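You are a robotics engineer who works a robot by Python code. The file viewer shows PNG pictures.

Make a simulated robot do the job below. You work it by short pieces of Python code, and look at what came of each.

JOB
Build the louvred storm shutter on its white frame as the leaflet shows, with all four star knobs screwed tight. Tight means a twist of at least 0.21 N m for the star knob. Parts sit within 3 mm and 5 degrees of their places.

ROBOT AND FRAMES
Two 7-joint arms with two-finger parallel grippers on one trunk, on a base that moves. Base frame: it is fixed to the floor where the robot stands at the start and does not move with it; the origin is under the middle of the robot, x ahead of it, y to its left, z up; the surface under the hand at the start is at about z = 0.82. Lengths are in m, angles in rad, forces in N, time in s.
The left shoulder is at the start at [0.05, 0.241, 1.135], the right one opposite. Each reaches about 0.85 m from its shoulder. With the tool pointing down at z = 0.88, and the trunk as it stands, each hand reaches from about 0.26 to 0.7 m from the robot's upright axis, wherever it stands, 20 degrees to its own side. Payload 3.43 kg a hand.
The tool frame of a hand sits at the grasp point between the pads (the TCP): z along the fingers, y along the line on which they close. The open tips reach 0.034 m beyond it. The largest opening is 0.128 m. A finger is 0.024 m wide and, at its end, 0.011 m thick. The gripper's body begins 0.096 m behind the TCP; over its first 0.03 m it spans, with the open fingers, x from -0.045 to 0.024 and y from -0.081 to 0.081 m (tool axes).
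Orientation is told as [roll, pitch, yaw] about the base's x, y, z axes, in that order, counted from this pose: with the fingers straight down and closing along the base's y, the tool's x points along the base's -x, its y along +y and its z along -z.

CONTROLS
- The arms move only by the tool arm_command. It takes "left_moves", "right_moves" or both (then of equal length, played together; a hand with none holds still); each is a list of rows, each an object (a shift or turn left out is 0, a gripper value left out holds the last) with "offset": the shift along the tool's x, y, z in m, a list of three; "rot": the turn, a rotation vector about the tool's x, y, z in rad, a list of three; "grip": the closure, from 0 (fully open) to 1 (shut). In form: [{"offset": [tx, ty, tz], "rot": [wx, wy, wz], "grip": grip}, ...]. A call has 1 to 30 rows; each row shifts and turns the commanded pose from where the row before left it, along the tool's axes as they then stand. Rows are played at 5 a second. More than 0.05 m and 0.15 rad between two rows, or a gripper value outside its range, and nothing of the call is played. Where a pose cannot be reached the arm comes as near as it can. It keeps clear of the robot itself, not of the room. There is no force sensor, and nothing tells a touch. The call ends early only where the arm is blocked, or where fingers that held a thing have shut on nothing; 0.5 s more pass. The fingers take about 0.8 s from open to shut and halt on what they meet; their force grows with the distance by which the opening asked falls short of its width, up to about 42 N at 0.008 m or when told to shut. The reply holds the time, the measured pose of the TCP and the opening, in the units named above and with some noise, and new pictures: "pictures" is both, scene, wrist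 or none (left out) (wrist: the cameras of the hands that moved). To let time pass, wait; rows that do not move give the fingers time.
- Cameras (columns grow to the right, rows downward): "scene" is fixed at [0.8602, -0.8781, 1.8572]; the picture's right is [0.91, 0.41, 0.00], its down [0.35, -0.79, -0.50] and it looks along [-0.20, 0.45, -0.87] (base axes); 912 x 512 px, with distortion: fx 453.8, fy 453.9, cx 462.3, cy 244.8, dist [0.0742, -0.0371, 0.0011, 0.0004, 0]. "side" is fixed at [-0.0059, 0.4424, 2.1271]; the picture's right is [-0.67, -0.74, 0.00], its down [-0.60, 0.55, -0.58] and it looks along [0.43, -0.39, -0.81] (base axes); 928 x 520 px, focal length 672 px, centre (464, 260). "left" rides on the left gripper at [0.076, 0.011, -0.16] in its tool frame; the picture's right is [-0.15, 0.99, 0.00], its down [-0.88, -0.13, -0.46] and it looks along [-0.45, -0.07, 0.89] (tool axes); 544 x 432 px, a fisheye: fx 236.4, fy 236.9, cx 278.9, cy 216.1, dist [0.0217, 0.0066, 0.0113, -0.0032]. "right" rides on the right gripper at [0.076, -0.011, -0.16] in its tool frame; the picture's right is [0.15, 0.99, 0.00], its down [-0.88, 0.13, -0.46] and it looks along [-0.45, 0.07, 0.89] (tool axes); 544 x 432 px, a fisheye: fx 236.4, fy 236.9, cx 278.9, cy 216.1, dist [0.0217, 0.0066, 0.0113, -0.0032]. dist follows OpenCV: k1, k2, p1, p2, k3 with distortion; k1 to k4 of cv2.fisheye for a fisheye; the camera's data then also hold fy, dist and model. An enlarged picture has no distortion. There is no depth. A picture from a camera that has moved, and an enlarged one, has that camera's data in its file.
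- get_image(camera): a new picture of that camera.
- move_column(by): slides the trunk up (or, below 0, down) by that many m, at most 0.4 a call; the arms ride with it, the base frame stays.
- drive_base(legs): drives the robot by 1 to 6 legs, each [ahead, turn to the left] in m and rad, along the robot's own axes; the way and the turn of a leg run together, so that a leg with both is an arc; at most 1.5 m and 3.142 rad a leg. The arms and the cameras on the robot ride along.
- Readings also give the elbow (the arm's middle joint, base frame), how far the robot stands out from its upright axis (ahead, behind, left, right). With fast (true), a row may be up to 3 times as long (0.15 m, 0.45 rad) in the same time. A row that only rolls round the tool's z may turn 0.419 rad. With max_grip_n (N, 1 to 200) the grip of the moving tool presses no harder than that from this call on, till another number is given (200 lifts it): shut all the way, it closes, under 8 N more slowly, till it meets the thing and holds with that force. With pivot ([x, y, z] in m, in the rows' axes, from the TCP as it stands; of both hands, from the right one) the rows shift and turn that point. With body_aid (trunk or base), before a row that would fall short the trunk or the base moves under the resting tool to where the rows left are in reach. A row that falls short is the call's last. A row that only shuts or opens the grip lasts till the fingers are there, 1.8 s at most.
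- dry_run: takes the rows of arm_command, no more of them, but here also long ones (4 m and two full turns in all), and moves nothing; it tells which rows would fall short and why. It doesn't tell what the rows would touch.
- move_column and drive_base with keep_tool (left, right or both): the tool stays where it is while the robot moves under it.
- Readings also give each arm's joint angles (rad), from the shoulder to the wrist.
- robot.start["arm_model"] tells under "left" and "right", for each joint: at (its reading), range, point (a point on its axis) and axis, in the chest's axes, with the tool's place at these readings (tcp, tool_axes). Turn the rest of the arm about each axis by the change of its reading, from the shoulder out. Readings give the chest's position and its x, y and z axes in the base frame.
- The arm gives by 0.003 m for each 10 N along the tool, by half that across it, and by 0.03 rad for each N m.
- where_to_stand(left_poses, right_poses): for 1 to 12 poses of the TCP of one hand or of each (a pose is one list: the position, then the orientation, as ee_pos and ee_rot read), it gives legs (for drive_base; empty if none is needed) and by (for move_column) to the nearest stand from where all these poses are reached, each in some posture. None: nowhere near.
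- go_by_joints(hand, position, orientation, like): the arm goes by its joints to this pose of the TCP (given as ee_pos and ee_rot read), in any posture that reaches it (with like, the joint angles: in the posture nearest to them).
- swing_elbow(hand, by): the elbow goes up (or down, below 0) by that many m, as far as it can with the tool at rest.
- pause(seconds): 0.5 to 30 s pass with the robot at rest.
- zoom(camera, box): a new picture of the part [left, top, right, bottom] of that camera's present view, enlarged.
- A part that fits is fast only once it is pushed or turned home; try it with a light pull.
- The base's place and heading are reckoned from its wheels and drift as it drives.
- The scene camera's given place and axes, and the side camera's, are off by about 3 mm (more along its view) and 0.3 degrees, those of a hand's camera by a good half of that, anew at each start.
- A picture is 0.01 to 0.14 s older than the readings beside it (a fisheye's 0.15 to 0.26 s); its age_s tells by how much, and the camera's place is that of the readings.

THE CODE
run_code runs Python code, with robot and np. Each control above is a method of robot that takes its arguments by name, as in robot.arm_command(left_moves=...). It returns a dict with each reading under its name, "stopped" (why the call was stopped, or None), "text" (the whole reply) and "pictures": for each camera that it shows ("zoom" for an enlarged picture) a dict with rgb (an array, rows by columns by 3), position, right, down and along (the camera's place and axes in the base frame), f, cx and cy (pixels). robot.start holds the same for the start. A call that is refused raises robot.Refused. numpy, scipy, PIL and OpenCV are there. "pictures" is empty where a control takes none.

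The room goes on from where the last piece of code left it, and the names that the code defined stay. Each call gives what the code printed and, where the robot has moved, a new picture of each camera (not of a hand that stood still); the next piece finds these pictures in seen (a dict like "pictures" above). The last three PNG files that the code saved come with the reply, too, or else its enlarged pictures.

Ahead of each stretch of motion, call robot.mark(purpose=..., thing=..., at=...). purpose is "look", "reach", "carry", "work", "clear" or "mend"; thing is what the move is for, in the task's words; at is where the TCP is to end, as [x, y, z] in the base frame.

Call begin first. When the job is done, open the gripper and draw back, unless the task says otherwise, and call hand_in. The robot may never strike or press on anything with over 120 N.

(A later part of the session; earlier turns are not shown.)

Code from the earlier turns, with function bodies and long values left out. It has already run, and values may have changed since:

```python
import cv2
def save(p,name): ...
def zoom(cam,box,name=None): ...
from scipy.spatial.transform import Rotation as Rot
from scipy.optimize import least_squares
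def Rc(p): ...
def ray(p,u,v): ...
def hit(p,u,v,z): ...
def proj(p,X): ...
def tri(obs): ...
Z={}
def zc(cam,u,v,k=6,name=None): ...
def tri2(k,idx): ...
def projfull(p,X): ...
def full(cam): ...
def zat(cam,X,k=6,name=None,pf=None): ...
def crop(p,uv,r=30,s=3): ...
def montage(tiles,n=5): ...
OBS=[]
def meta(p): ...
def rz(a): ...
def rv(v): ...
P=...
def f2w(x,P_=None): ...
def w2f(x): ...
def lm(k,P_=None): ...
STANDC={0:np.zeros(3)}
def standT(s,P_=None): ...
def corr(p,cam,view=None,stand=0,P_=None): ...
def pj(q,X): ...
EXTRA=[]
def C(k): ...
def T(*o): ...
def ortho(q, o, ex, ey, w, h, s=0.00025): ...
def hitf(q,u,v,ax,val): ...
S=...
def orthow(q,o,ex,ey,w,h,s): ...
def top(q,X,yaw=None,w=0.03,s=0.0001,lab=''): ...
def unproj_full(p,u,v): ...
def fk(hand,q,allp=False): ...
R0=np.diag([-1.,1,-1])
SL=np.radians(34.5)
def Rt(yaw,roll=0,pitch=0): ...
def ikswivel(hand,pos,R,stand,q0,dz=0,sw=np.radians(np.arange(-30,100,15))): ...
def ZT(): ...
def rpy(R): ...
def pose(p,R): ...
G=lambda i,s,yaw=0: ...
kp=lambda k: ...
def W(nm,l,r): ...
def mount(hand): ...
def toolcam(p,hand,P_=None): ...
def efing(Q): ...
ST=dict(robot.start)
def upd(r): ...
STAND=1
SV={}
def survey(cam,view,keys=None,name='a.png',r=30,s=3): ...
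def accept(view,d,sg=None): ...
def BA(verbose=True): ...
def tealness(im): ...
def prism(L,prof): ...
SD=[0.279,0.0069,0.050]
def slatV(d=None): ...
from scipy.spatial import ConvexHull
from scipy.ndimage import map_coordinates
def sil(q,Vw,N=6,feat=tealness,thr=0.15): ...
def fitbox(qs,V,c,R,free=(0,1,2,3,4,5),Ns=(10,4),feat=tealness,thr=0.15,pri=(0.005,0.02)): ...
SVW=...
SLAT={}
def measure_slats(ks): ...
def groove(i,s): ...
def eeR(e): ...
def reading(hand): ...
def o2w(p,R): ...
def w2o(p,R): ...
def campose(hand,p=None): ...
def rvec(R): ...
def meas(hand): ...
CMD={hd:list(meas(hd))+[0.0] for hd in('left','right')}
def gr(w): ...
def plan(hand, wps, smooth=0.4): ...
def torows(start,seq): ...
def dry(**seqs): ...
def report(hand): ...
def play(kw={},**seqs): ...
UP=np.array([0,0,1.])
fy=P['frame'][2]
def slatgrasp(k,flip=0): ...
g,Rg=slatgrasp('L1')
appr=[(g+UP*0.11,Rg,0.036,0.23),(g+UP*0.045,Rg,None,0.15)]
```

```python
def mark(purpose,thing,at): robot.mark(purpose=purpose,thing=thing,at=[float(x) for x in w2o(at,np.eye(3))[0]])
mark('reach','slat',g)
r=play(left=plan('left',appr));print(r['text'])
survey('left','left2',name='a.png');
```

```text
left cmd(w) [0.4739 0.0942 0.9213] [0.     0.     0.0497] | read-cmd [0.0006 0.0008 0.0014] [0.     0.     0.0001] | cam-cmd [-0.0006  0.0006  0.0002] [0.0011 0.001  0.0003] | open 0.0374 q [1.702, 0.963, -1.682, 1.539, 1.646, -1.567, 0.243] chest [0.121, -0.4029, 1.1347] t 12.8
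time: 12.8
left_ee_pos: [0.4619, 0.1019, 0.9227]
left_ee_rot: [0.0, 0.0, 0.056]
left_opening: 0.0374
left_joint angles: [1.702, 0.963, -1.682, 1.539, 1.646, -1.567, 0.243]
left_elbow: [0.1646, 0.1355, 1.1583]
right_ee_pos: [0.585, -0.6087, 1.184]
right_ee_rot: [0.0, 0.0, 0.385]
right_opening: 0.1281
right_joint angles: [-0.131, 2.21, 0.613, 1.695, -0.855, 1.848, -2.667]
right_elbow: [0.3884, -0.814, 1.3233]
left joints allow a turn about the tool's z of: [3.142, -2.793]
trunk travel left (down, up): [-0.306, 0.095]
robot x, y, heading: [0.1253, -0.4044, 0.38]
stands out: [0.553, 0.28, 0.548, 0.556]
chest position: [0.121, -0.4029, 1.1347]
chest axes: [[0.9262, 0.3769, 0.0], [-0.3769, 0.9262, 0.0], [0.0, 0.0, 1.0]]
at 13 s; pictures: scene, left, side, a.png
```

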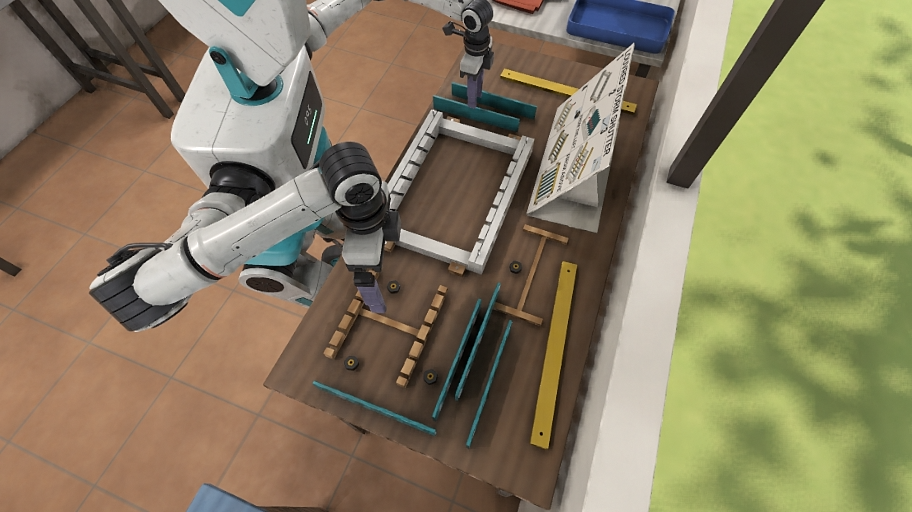

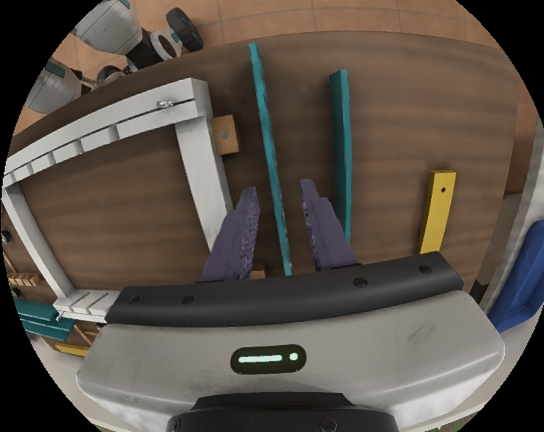

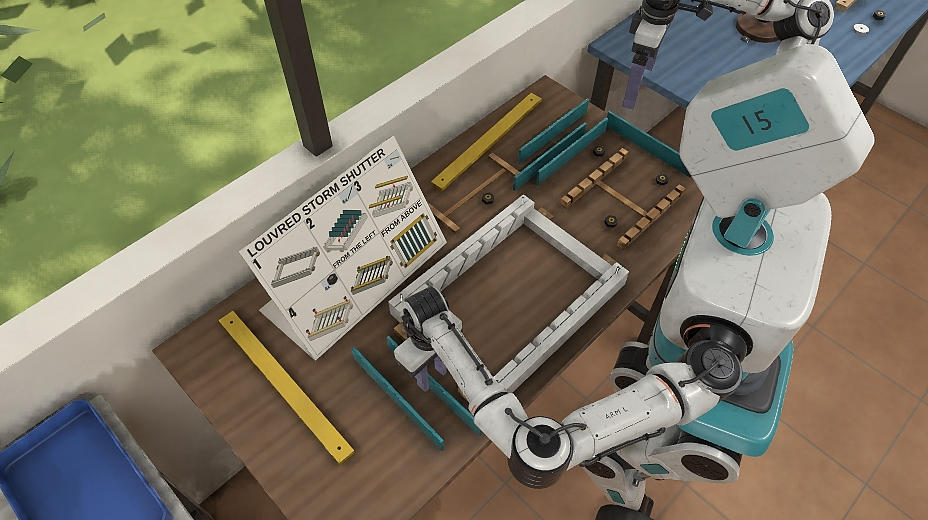

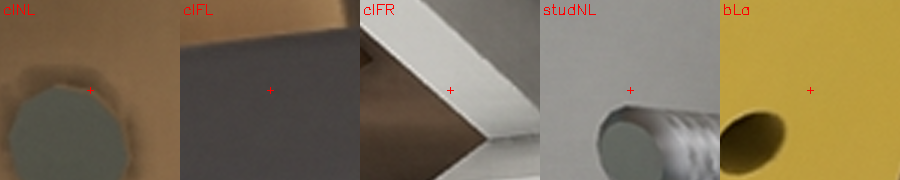

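```python
survey('left','left2',name='a.png',r=45,s=2)
def draw(q,segs,col=(255,0,0),im=None,s=1):
    im=np.ascontiguousarray(q['rgb']).copy() if im is None else im
    for a,b in segs:
        A,B=pj(q,np.array([a,b]));cv2.line(im,tuple((A*16).round().astype(int).tolist()),tuple((B*16).round().astype(int).tolist()),col,1,cv2.LINE_AA,4)
    return im
def sub(q,X,r=60,s=3):
    c=pj(q,X);q2=dict(q);q2.update(rgb=crop(q,c,r,s),f=q['f']*s,cx=(q['cx']-c[0]+r)*s,cy=(q['cy']-c[1]+r)*s);return q2
def look(cam,X,k=6,view=None):
    qf=corr(full(cam),cam,view,STAND);p=zat(cam,X,k,pf=qf)
    if p is None: return None
    q=corr(p,cam,view,STAND);q['raw']=p;return q
def fingsegs(p,R,w):
    S_=[]
    for sy in(-1,1):
        c=[[0.0116,sy*w/2,-0.03],[0.0116,sy*w/2,0.0335],[-0.0116,sy*w/2,0.0335],[-0.0116,sy*w/2,-0.03]];c=np.array(c)@R.T+p
        S_+=[(c[i],c[i+1]) for i in range(3)]
    return S_
pw,Rw=o2w(*meas('left'));tl=[]
for cam in('scene','side'):
    q=sub(look(cam,pw),pw+Rw[:,2]*0.02,90,3);tl.append(draw(q,fingsegs(pw,Rw,0.0374)))
save(np.hstack(tl),'b.png')
zoom('left',[120,30,380,230],'c.png');
```

```text
at 13 s; pictures: a.png, b.png, c.png
```

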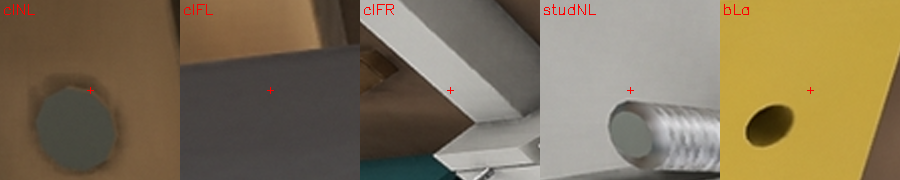

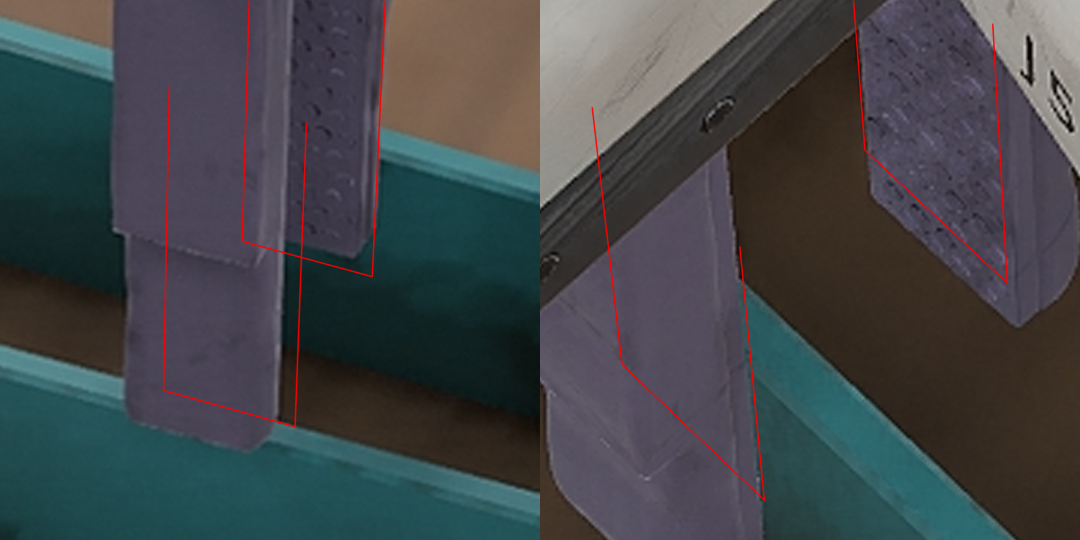

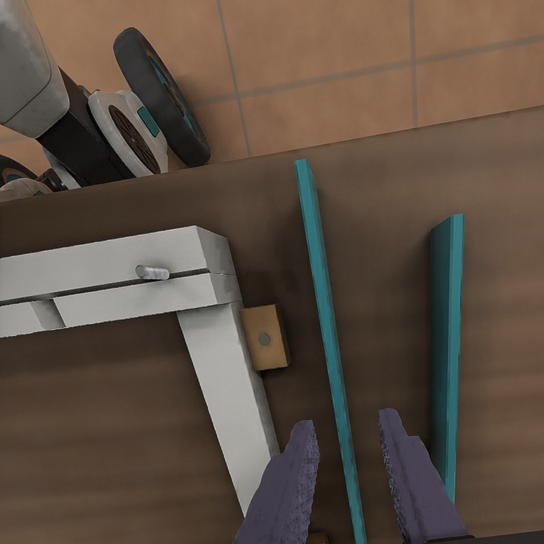

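```python
accept('left2',{'clNL':(76.5,129),'studNL':(629,135),'bLa':(770,125)},0.7)
P['v_right2']=P['v_right1'].copy()
survey('right','right2',['clNR','clFR','studNR','studFR','bRb','k1','k2','k3','k4'],name='a.png')
for k in ['k1','k2','k3']:
    o=[o for o in OBS if o['view']=='right1' and o['key']==k][0];p,c,_,_=SV['right2'][k]
    print(k,(o['uv']-[o['p']['cx'],o['p']['cy']])/o['p']['f'],(c-[p['cx'],p['cy']])/p['f'],p['f'])
```

```text
k1 [0.2328 0.1582] [0.2355 0.1584] 1274.6
k2 [ 0.2602 -0.3779] [ 0.2634 -0.3771] 1132.3
k3 [-0.2074 -0.2242] [-0.2039 -0.2233] 1269.9
at 13 s; pictures: a.png
```

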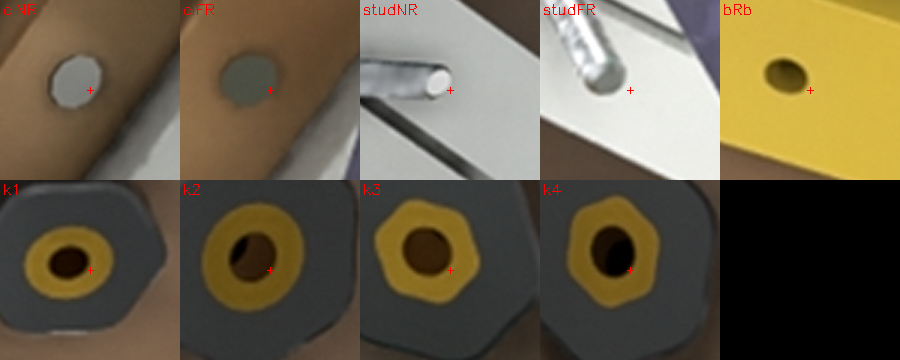

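```python
accept('right2',{'clNR':(77,81),'clFR':(248.5,80.5),'studNR':(437,82),'studFR':(602,79),'bRb':(786,77),'k1':(68.5,262.5),'k2':(253,257),'k3':(427.5,251),'k4':(613,251.5)})
for o in OBS:
    if o['view'] in('left1','right1'): o['stand']=99
STANDC[99]=STANDC[1];P['stand99']=P['stand1'].copy()
BA(2)
```

```text
rms 0.4665482881381621 bad []
frame [ 0.5288 -0.1824  0.0478] [0.0007 0.0006 0.0012]
stud [0.144  0.1967 0.8939] [0.0002 0.0002 0.0012]
cl [0.1004 0.2339 0.8373] [0.0001 0.0003 0.0012]
zb [0.8295] [0.0013]
zk [0.8359] [0.0013]
cam_scene [ 0.0026  0.0007 -0.0076  0.0013  0.0004  0.0011] [0.0014 0.0011 0.0016 0.0005 0.0008 0.0011]
cam_side [-0.0006  0.0022 -0.0036 -0.0028 -0.0005 -0.003 ] [0.0012 0.0011 0.0018 0.0006 0.0008 0.001 ]
cam_left [-0.0006 -0.0023 -0.0007 -0.0002  0.0022  0.003 ] [0.0003 0.0005 0.0013 0.0012 0.0011 0.0011]
cam_right [-0.0004  0.0006  0.0032  0.0006 -0.0037 -0.0037] [0.0003 0.0005 0.0013 0.0012 0.0011 0.0011]
bRa [ 0.9003 -0.3018] [0.0009 0.0009]
bRb [ 0.9604 -0.6905] [0.0011 0.0011]
bLa [0.5004 0.3164] [0.001  0.0008]
bLb [0.8939 0.3252] [0.0011 0.001 ]
k1 [ 0.7749 -0.346 ] [0.0009 0.0008]
k2 [ 0.517  -0.5209] [0.0008 0.0007]
k3 [ 0.6968 -0.6809] [0.001  0.0009]
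k4 [ 0.5198 -0.7252] [0.001  0.0008]
v_left0 [ 0.0002  0.0003  0.0002 -0.0001  0.0004 -0.0015] [0.0005 0.0005 0.0004 0.0011 0.001  0.0011]
v_right0 [-0.0001 -0.0004 -0.0004  0.0016 -0.0003  0.0011] [0.0005 0.0005 0.0004 0.0011 0.001  0.0011]
fing [0.0116 0.0647 0.0335] [0.0001 0.0004 0.0009]
stand1 [ 0.009  -0.0044  0.0016] [0.0008 0.0008 0.0013]
v_left1 [-0.0003 -0.0003  0.     -0.     -0.001   0.0033] [0.0005 0.0005 0.0004 0.0011 0.001  0.0011]
v_right1 [ 0.0002  0.      0.0006 -0.0008  0.0007 -0.0028] [0.0005 0.0005 0.0004 0.0011 0.0011 0.0011]
v_right2 [-0.0001 -0.0002  0.0003  0.0001 -0.0011  0.001 ] [0.0006 0.0005 0.0004 0.0011 0.0011 0.0011]
stand99 [ 0.0097 -0.005  -0.0062] [0.0008 0.0009 0.0014]
v_left2 [ 0.0001  0.0004 -0.0008 -0.0009  0.0011 -0.0009] [0.0006 0.0005 0.0005 0.0014 0.0013 0.0012]
at 13 s; pictures: none, as the robot has not moved
```

```python
measure_slats(S);fy=P['frame'][2]
def adj(hand,k=0.5):
    p,R=meas(hand);c=CMD[hand];c[0]=c[0]+k*(p-c[0]);c[1]=c[1]@rv(k*rvec(c[1].T@R))
adj('left')
def gripseq(seq,w): return seq+[(seq[-1][0],seq[-1][1],gr(w))]
g,Rg=slatgrasp('L1')
mark('reach','slat',g)
play(left=gripseq(plan('left',[(g,Rg,0.026,0.09)],0.3),0))
def inhand(hand,z0=0.033,V=None,**kw):
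    V=slatV() if V is None else V
    pf=toolcam(full(hand),hand);qs=[]
    for X in ([0.13,0,z0-0.01],[0.07,0,z0-0.01],[0.01,0,z0-0.01]):
        qs.append(toolcam(zat(hand,np.array(X),5,pf=pf),hand))
    c,R,info=fitbox(qs,V,np.array([0,0,z0]),np.eye(3),free=(0,1,5),Ns=(16,6,4))
    return c,R,info,qs
c,R,info,qs=inhand('left');print(c,rvec(R),info)
def boxsegs(c,R,d):
    V=np.array([[x,y,z] for x in(-1,1) for y in(-1,1) for z in(-1,1)])*np.array(d)/2@R.T+c
    return [(V[i],V[j]) for i in range(8) for j in range(i) if bin(i^j).count('1')==1]
save(np.hstack([draw(q,boxsegs(c,R,SD)) for q in qs[::2]]),'a.png')
```

```text
L1 (array([0.4739, 0.0945, 0.8428]), np.float64(0.05001932298433799)) ([134, 132, 97, 78], 0.3, -0.16)
L2 (array([0.5026, 0.168 , 0.8427]), np.float64(0.025138954684498508)) ([131, 111, 112, 58], 0.26, -0.11)
R2 (array([ 0.7371, -0.6183,  0.8431]), np.float64(-1.5236517730386003)) ([33, 28, 28, 66, 42], 0.13, -0.01)
R3 (array([ 0.7632, -0.5604,  0.843 ]), np.float64(-1.5235665553716178)) ([22, 41, 68, 75], 0.22, -0.08)
R4 (array([ 0.8227, -0.6377,  0.8432]), np.float64(-1.5234813188290415)) ([90, 24, 138, 65, 121], 0.15, -0.04)
R1 (array([ 0.6189, -0.7894,  0.8429]), np.float64(0.05861130346426412)) ([96, 60, 90], 0.42, -0.4)
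left cmd(w) [0.4739 0.0945 0.8758] [0.   0.   0.05] | read-cmd [0.0017 0.0003 0.0012] [-0.001   0.001  -0.0024] | cam-cmd [-0.0005  0.0013  0.0011] [ 0.0023  0.0024 -0.0031] | open 0.0058 q [1.611, 0.944, -1.698, 1.527, 1.599, -1.478, 0.239] chest [0.121, -0.4029, 1.1347] t 14.8
[0.0004 0.0003 0.033 ] [0.     0.     0.0009] ([62, 45, 43], 0.14, -0.09)
at 15 s; pictures: scene, left, side, a.png
```

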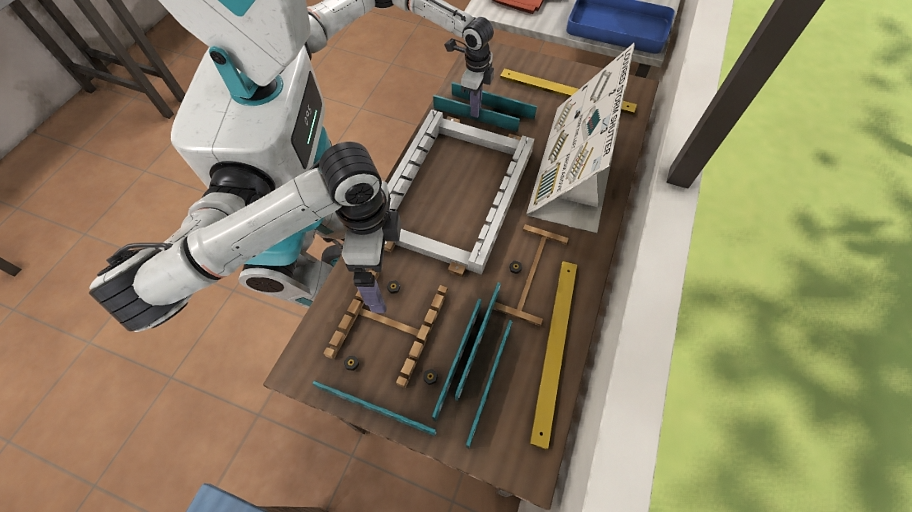

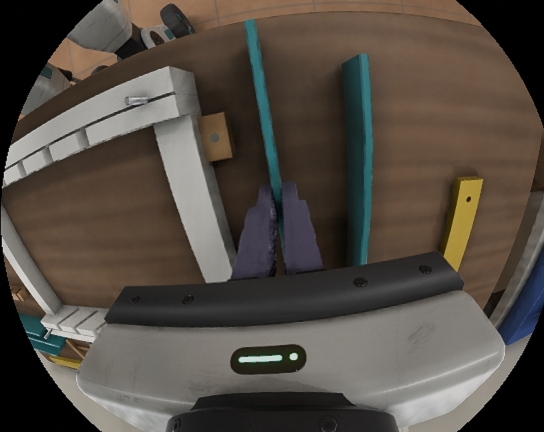

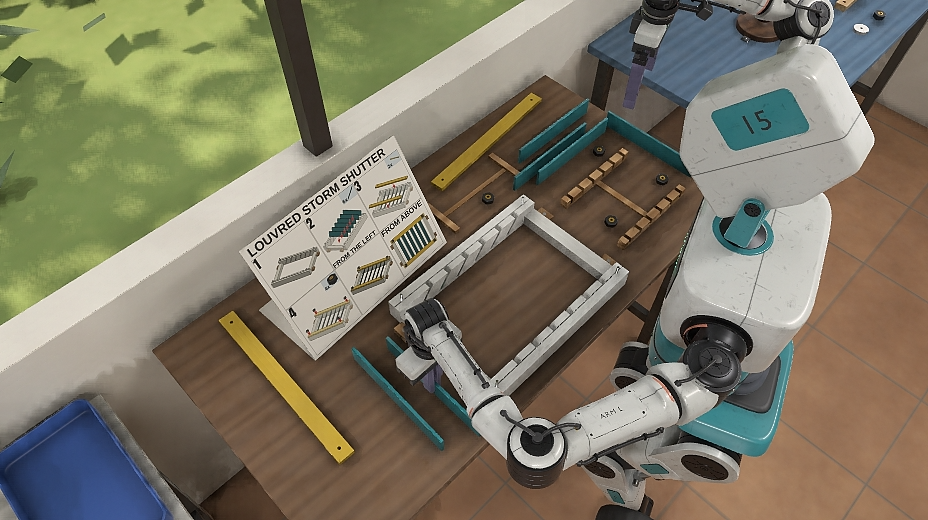

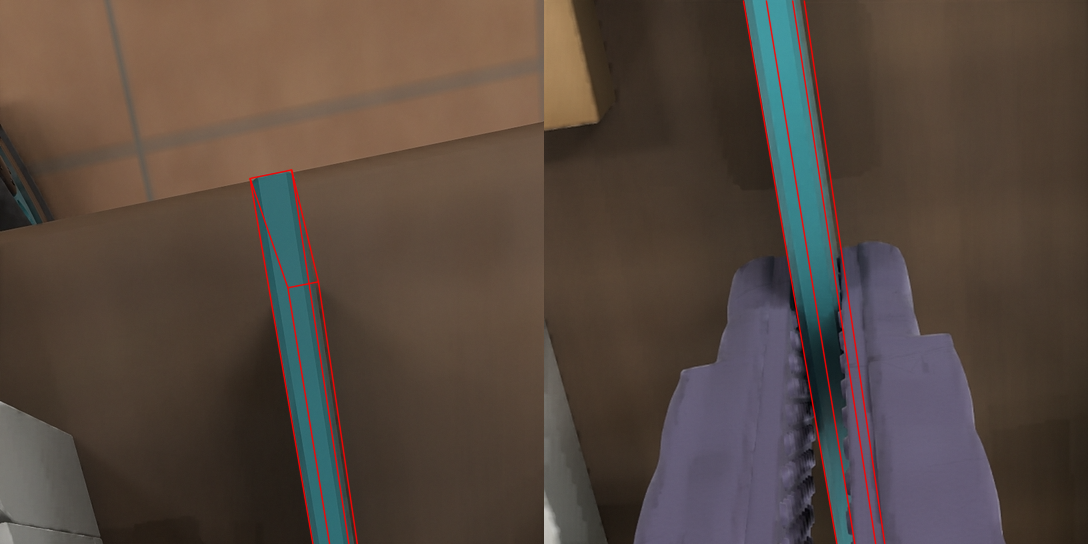

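```python
adj('left',0.3)
def RI(flip=0): return Rt(P['frame'][2],SL)@rz(flip)
def carry_slat(g,Rg,i,flip=0,mid=[]):
    return [(g+UP*0.03,Rg,None,0.12),(g+UP*0.105,Rg,None,0.2)]+mid+[(groove(i,-0.125),RI(flip),None,0.22),(groove(i,-0.067),RI(flip),None,0.12)]
mark('carry','slat',groove(0,-0.005))
play(left=plan('left',carry_slat(g,Rg,0)))
def slatpose(hand,i,show=True,cams=('scene','side'),z0=0.033):
    pw,Rw=o2w(*CMD[hand][:2]);c=pw+Rw[:,2]*z0;qs=[];ends=[]
    for cam in cams:
        for sx in(1,-1):
            X=c+Rw[:,0]*0.13*sx;qs.append(look(cam,X));ends.append(X)
    c2,R2,info=fitbox(qs,slatV(),c,Rw,Ns=(12,5,4),pri=(0.005,0.004))
    Ri=RI(0);e=Ri.T@(c2+R2[:,2]*0.025-groove(i,0))
    print('slat vs cmd',Rw.T@(c2-c),rvec(Rw.T@R2),info,'| lower edge in groove axes',e)
    if show: save(montage([draw(sub(q,X,90,2.5),boxsegs(c2,R2,SD)) for q,X in zip(qs,ends)],2),'a.png')
    return c2,R2
c2,R2=slatpose('left',0)
c,R,info,qs=inhand('left');print(c,rvec(R),info)
save(qs[0],'b.png')
```

```text
left cmd(w) [ 0.5247 -0.0962  0.925 ] [0.6021 0.     0.0478] | read-cmd [-0.0004  0.0006  0.0005] [-0.001  -0.0021 -0.0002] | cam-cmd [-0.0004  0.0013 -0.0002] [ 0.001  -0.0023  0.0026] | open 0.0058 q [1.901, 0.178, -2.021, 1.616, 1.569, -1.691, 1.005] chest [0.121, -0.4029, 1.1347] t 17.9
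slat vs cmd [ 0.0002 -0.0003  0.0004] [ 0.0123 -0.0037 -0.007 ] ([27, 32, 110, 101], 0.32, -0.2) | lower edge in groove axes [ 0.0001 -0.0006 -0.0086]
[ 0.0005 -0.0001  0.033 ] [0.    0.    0.001] ([57, 45, 39], 0.07, 0.0)
at 18 s; pictures: scene, left, side, a.png, b.png
```

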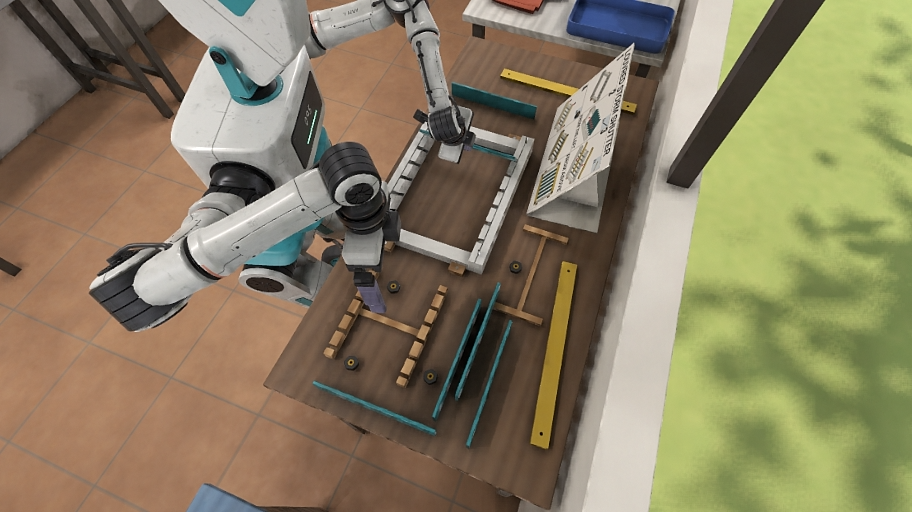

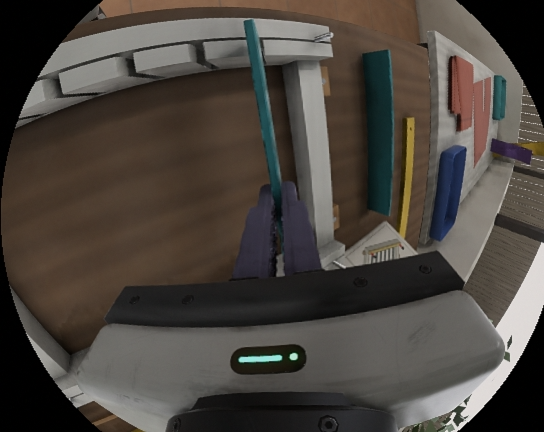

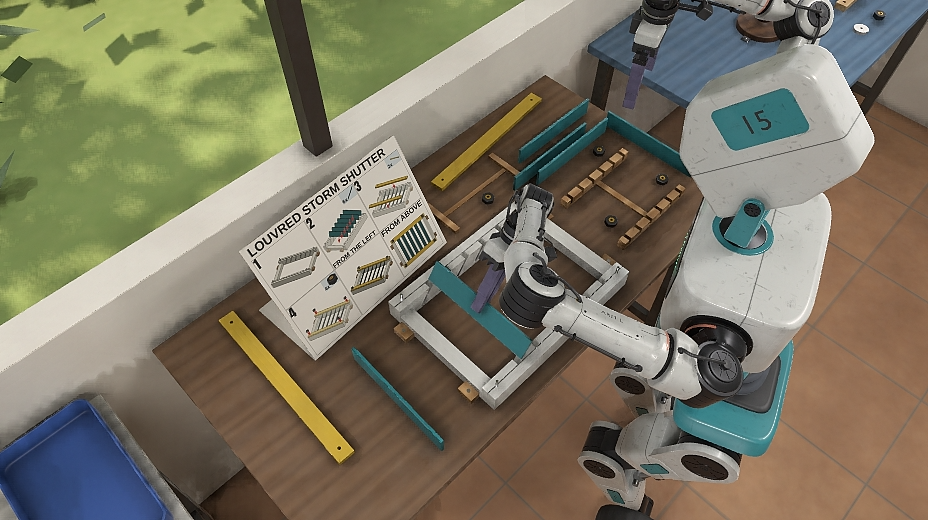

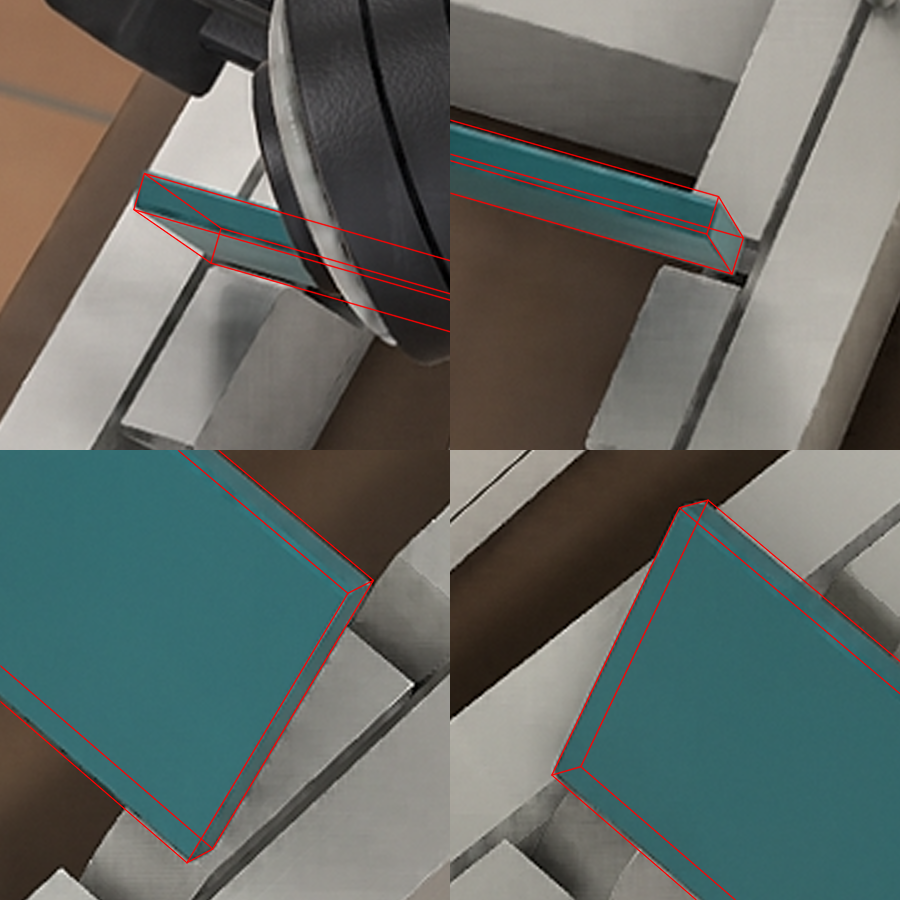

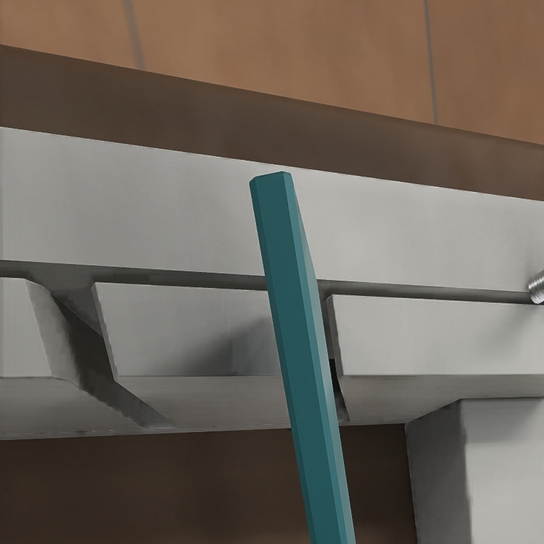

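```python
def slatV(d=None):
    L,t,w,cy,cz=d if d is not None else SD+SCH
    return prism(L,[(t/2-cy,w/2),(t/2,w/2-cz),(t/2,-w/2+cz),(t/2-cy,-w/2),(-t/2+cy,-w/2),(-t/2,-w/2+cz),(-t/2,w/2-cz),(-t/2+cy,w/2)])
SCH=[0.0012,0.0012]
groups=[([C(v) for v in SVW[k]],SLAT[k][0],rz(SLAT[k][1]),[0,1,2,5]) for k in SLAT]
groups.append(([look(cam,c2+R2[:,0]*0.13*sx) for cam in('scene','side') for sx in(1,-1)],c2,R2,[0,1,2,3,4,5]))
groups.append((qs,c,R,[0,1,3,5]))
sh=np.array(SD+SCH);ds=[np.zeros(6) for _ in groups]
for it in range(3):
    E=[[sil(q,slatV(sh)@(R_@rv(d[3:])).T+c_+R_@d[:3],4) for q in Q] for (Q,c_,R_,fr),d in zip(groups,ds)]
    def unp(x):
        o=5;D=[]
        for _,_,_,fr in groups:
            d=np.zeros(6);d[fr]=x[o:o+len(fr)];o+=len(fr);D.append(d)
        return x[:5],D
    def res(x):
        s_,D=unp(x);V=slatV(s_);r=[]
        for (Q,c_,R_,fr),d,EE in zip(groups,D,E):
            for q,e in zip(Q,EE):
                if not e: continue
                uv=pj(q,V@(R_@rv(d[3:])).T+c_+R_@d[:3]);I=[a[0] for a in e];J=[a[1] for a in e];X=np.array([a[2] for a in e])
                dd=uv[J]-uv[I];dd/=np.linalg.norm(dd,axis=1)[:,None];w=X-uv[I];r.append(w[:,0]*dd[:,1]-w[:,1]*dd[:,0])
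        return np.concatenate(r)
    s=least_squares(res,np.concatenate([sh]+[d[g_[3]] for d,g_ in zip(ds,groups)]),loss='soft_l1',f_scale=0.5,x_scale=1e-3);sh,ds=unp(s.x)
print(sh*1000,np.median(np.abs(s.fun)));[print(d) for d in ds]
SD=list(sh[:3]);SCH=list(sh[3:])
def framesegs():
    k=P['stud'][1]/0.1958;z=ZT();S_=[]
    for sx in(-1,1):
        for x in(0.1615,0.143,0.1403,0.1252): S_.append(([sx*x*k,-0.2196*k,z],[sx*x*k,0.2196*k,z]))
        for i in range(6):
            for e in(-1,1):
                y=(0.1236-0.05602*i+e*0.0067)*k;S_.append(([sx*0.1252*k,y,z],[sx*0.1403*k,y,z]))
    return [(f2w(a),f2w(b)) for a,b in S_]
c2,R2=slatpose('left',0,False)
q=look('left',f2w([-0.13,0.09,ZT()]),3);save(draw(q,framesegs()),'a.png')
survey('left','left3',name='b.png');
```

```text
[279.3134   6.8575  50.2235   1.3198   1.1547] 0.13380039929141674
[ 0.0001  0.      0.      0.      0.     -0.0002]
[ 0.      0.      0.0001  0.      0.     -0.0002]
[ 0.     -0.      0.      0.      0.      0.0002]
[0.0001 0.     0.     0.     0.     0.0002]
[ 0.     -0.      0.      0.      0.      0.0002]
[-0.      0.     -0.      0.      0.     -0.0002]
[ 0.0001  0.0003 -0.0002 -0.0142  0.0014  0.002 ]
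[-0.0002 -0.001   0.      0.0386  0.      0.0005]
slat vs cmd [0.0003 0.0001 0.0001] [-0.002  -0.0021 -0.0046] ([27, 30, 109, 100], 0.15, 0.0) | lower edge in groove axes [ 0.0002  0.0001 -0.0089]
at 18 s; pictures: a.png, b.png
```

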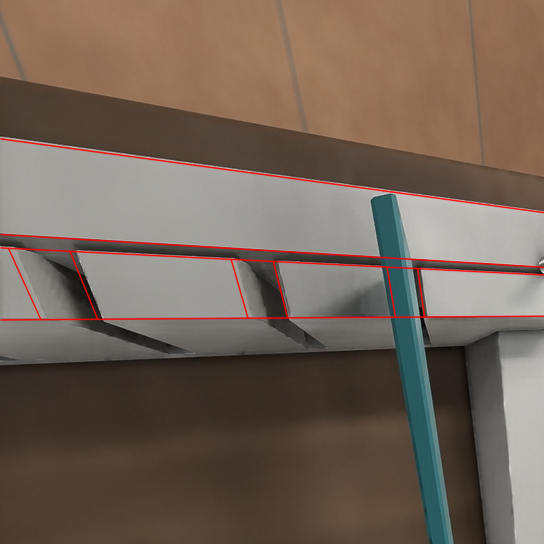

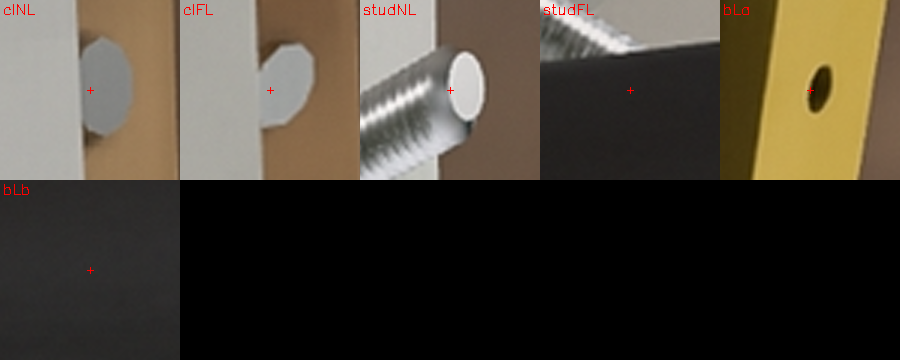

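```python
accept('left3',{'clNL':(103.5,87),'clFL':(286,86),'studNL':(466.5,87),'bLa':(819.5,89)},0.8)
def insert_plan(hand,i,c2,R2,flip=0,over=0.002,kr=0.8):
    pw,Rw=o2w(*CMD[hand][:2]);cl=Rw.T@(c2-pw);e=rvec(Rw.T@R2)*kr;e[0]=0
    Rg_=RI(flip)@rv(e).T
    at=lambda sb:groove(i,sb-SD[2]/2)-Rg_@cl
    return [(at(-0.003),Rg_,None,0.03),(at(0.012),Rg_,None,0.035),(at(0.0539+over),Rg_,None,0.06)]
mark('work','slat',groove(0,-0.003))
play(left=plan('left',insert_plan('left',0,c2,R2),0.25))
c2,R2=slatpose('left',0,z0=0.031)
```

```text
left cmd(w) [ 0.5233 -0.0597  0.8716] [0.6021 0.0035 0.0457] | read-cmd [ 0.0011 -0.0007  0.0019] [ 0.003  -0.0023  0.0009] | cam-cmd [-0.0006  0.0003  0.0019] [ 0.0036 -0.0021  0.0011] | open 0.0058 q [1.812, 0.237, -2.094, 1.616, 1.457, -1.607, 0.997] chest [0.1209, -0.4034, 1.1351] t 20.0
slat vs cmd [-0.0006  0.0021 -0.0007] [-0.073  -0.0097 -0.0037] ([45, 40, 52, 51], 0.82, -0.81) | lower edge in groove axes [-0.0011  0.0039  0.0528]
at 20 s; pictures: scene, left, side, a.png
```

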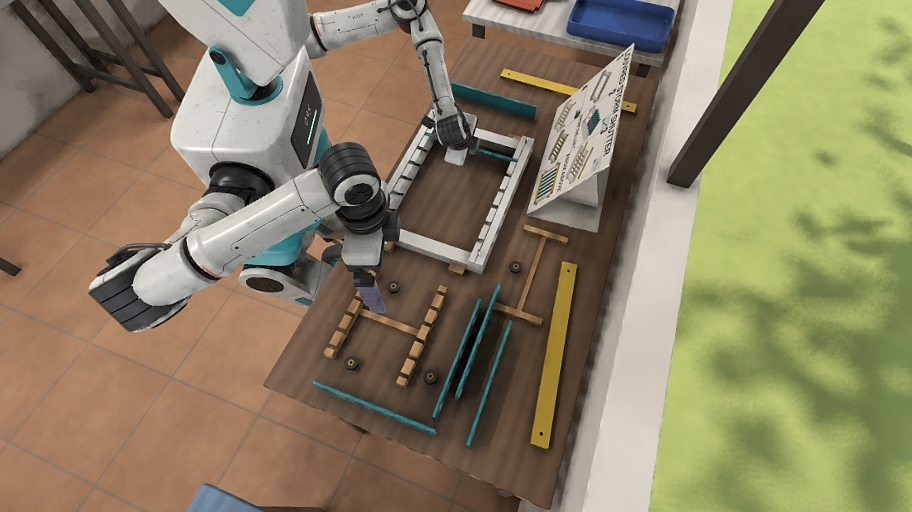

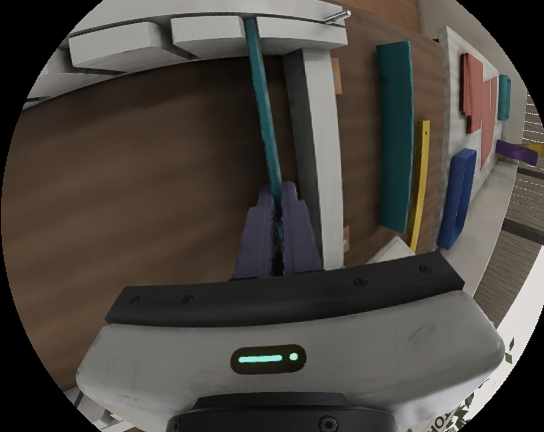

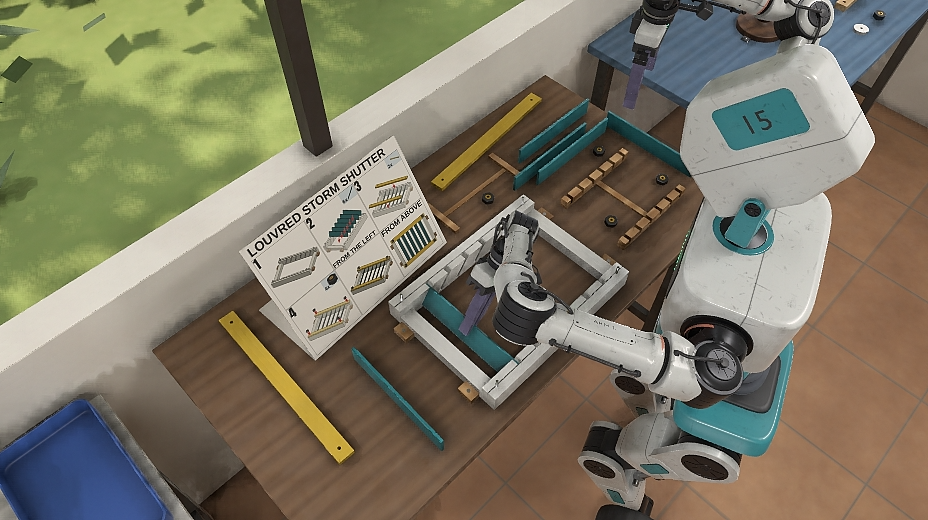

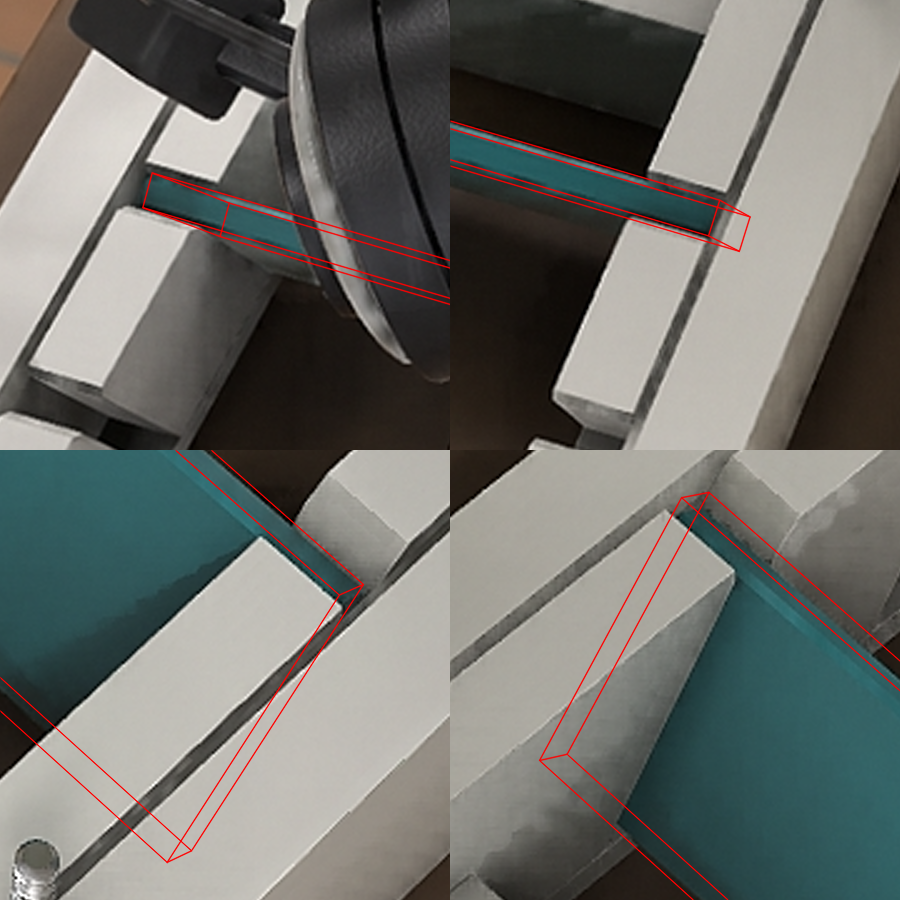

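```python
pw,Rw=o2w(*CMD['left'][:2]);seat=pw-Rw[:,2]*0.002;zt_=Rw[:,2]
def lag(hand):
    p,R=meas(hand);c=CMD[hand];return c[1].T@(p-c[0]),rvec(c[1].T@R)
mark('work','slat',seat)
play(left=plan('left',[(seat+zt_*0.0055,Rw,None,0.02)],0.0));print(lag('left'))
play(left=plan('left',[(seat-zt_*0.003,Rw,None,0.025)],0.0));print(lag('left'))
def seated(i,name='a.png',cams=('scene','side'),sb=0.0539):
    c=groove(i,sb-SD[2]/2);R=RI();tl=[]
    for cam in cams:
        for sx in(1,-1):
            X=c+R[:,0]*0.125*sx;tl.append(draw(sub(look(cam,X),X,90,2.5),boxsegs(c,R,SD)))
    save(montage(tl,2),name)
seated(0)
```

```text
left cmd(w) [ 0.5232 -0.0577  0.8688] [0.6021 0.0035 0.0457] | read-cmd [ 0.0014 -0.0025  0.0045] [ 0.007  -0.0032  0.0039] | cam-cmd [ 0.0004 -0.003   0.0045] [ 0.0066 -0.0027  0.002 ] | open 0.0058 q [1.808, 0.236, -2.094, 1.611, 1.454, -1.609, 0.995] chest [0.1205, -0.403, 1.1352] t 20.5
(array([-0.0007,  0.0003, -0.0053]), array([-0.0067, -0.001 , -0.0043]))
left cmd(w) [ 0.5234 -0.0625  0.8758] [0.6021 0.0035 0.0457] | read-cmd [-0.0011  0.0005  0.    ] [ 0.004  -0.0023  0.0009] | cam-cmd [ 0.0006  0.0006 -0.0008] [ 0.0024 -0.0013  0.0011] | open 0.0058 q [1.813, 0.234, -2.087, 1.616, 1.461, -1.614, 0.998] chest [0.1205, -0.4029, 1.1347] t 21.3
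(array([0.0002, 0.0003, 0.0006]), array([-0.0031, -0.001 , -0.0019]))
at 21 s; pictures: scene, side, a.png
```

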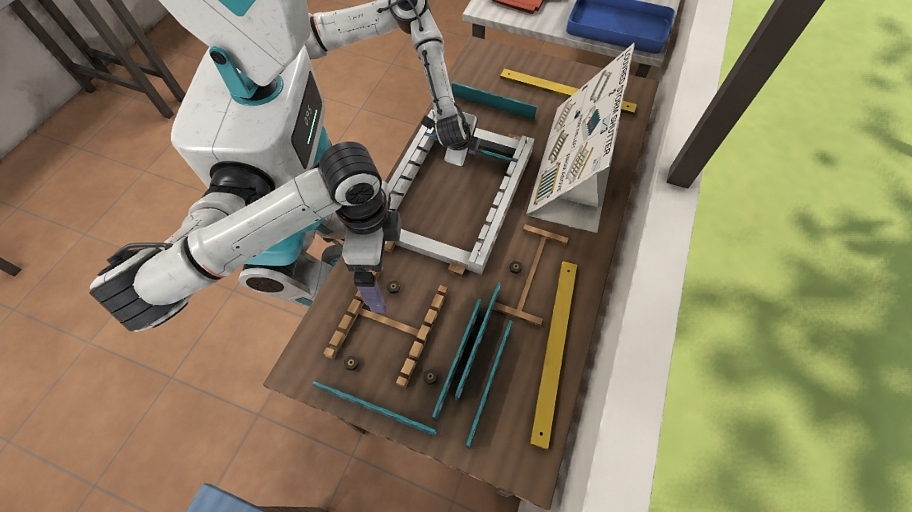

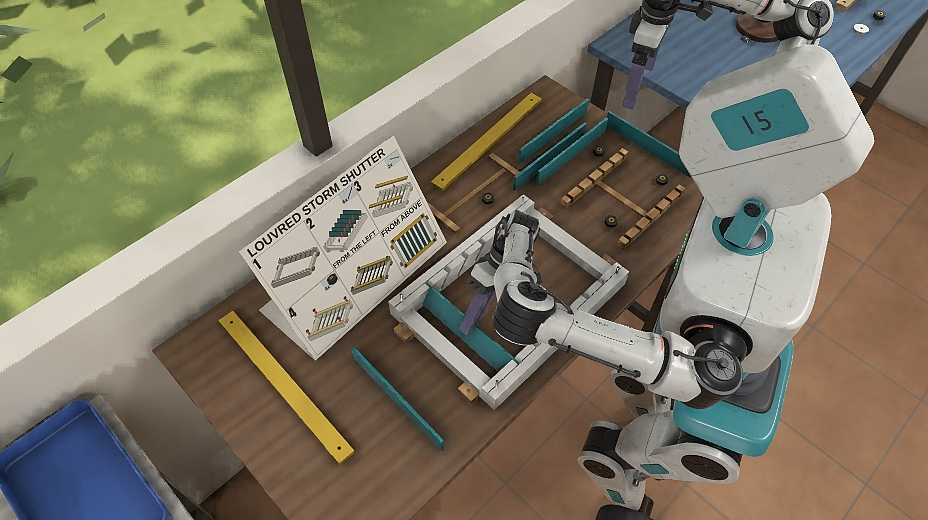

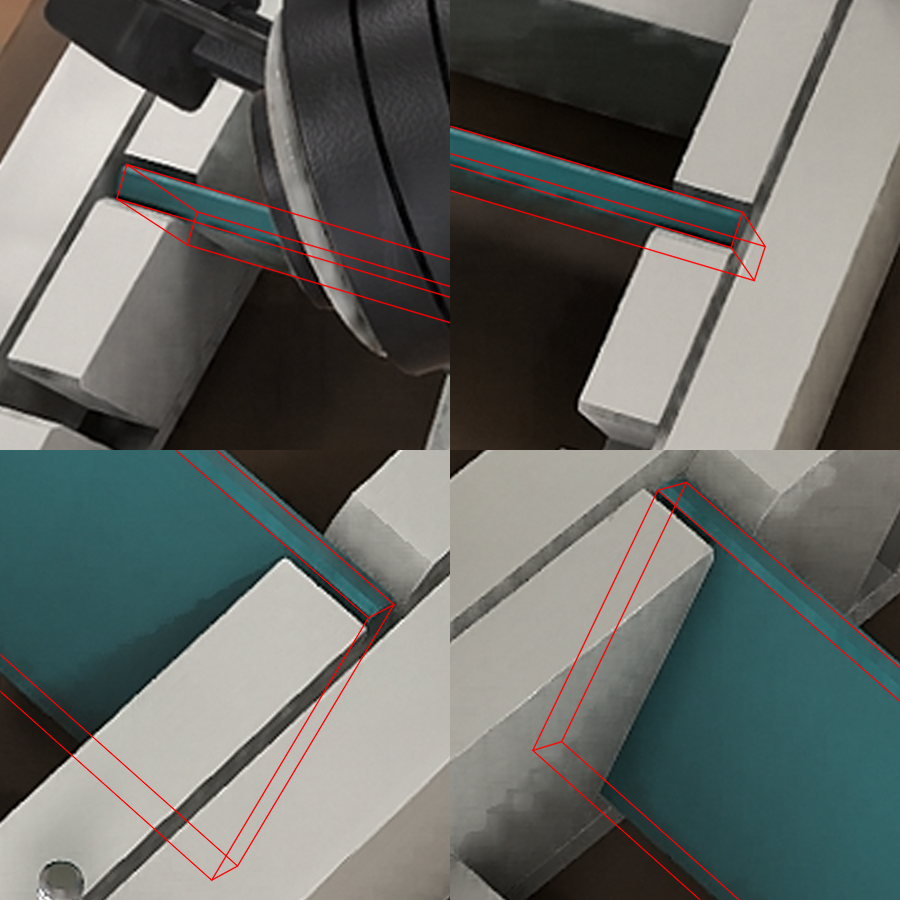

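```python
mark('work','slat',seat)
play(left=plan('left',[(seat+zt_*0.001,Rw,None,0.02)],0.0))
def release_seq(hand,w,wps,hold=2):
    p,R,g0=CMD[hand];CMD[hand][2]=gr(w)
    s=[(p,R,gr(w))]*hold+plan(hand,wps);CMD[hand][2]=g0;return s
g,Rg=slatgrasp('L2')
sq=release_seq('left',0.026,[(seat-zt_*0.05,Rw,None,0.14),(seat-zt_*0.05+[0,0.03,0.04],Rw@rv([0.15,0,0]),None,0.2),(g+UP*0.075,Rg,None,0.23),(g,Rg,None,0.11)],1)
print(rpy(Rw@rv([0.15,0,0])),dry(left=sq))
mark('reach','slat',g)
play(left=gripseq(sq,0))
c,R,info,qs=inhand('left');print(c,rvec(R),info)
```

```text
left cmd(w) [ 0.5233 -0.0603  0.8725] [0.6021 0.0035 0.0457] | read-cmd [ 0.0004 -0.0005  0.0013] [ 0.0061 -0.0042  0.0009] | cam-cmd [-0.0001 -0.0002  0.0009] [ 0.0074 -0.0026  0.0019] | open 0.0058 q [1.819, 0.229, -2.105, 1.613, 1.466, -1.6, 0.998] chest [0.1204, -0.4032, 1.1351] t 21.9
[0.4521 0.0035 0.0457] every row is in reach
left cmd(w) [0.5026 0.168  0.8757] [0.     0.     0.0251] | read-cmd [-0.0006 -0.0014 -0.0007] [0.003  0.0021 0.0005] | cam-cmd [-0.0004 -0.0017 -0.0009] [0.0008 0.0035 0.0006] | open 0.0058 q [1.73, 0.822, -1.944, 1.152, 1.773, -1.386, -0.07] chest [0.1205, -0.4031, 1.1351] t 26.3
[-0.0001 -0.0001  0.033 ] [0.     0.     0.0022] ([65, 45, 43], 0.08, 0.01)
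at 26 s; pictures: scene, left, side, 292_zoom.png, 293_zoom.png, 294_zoom.png
```

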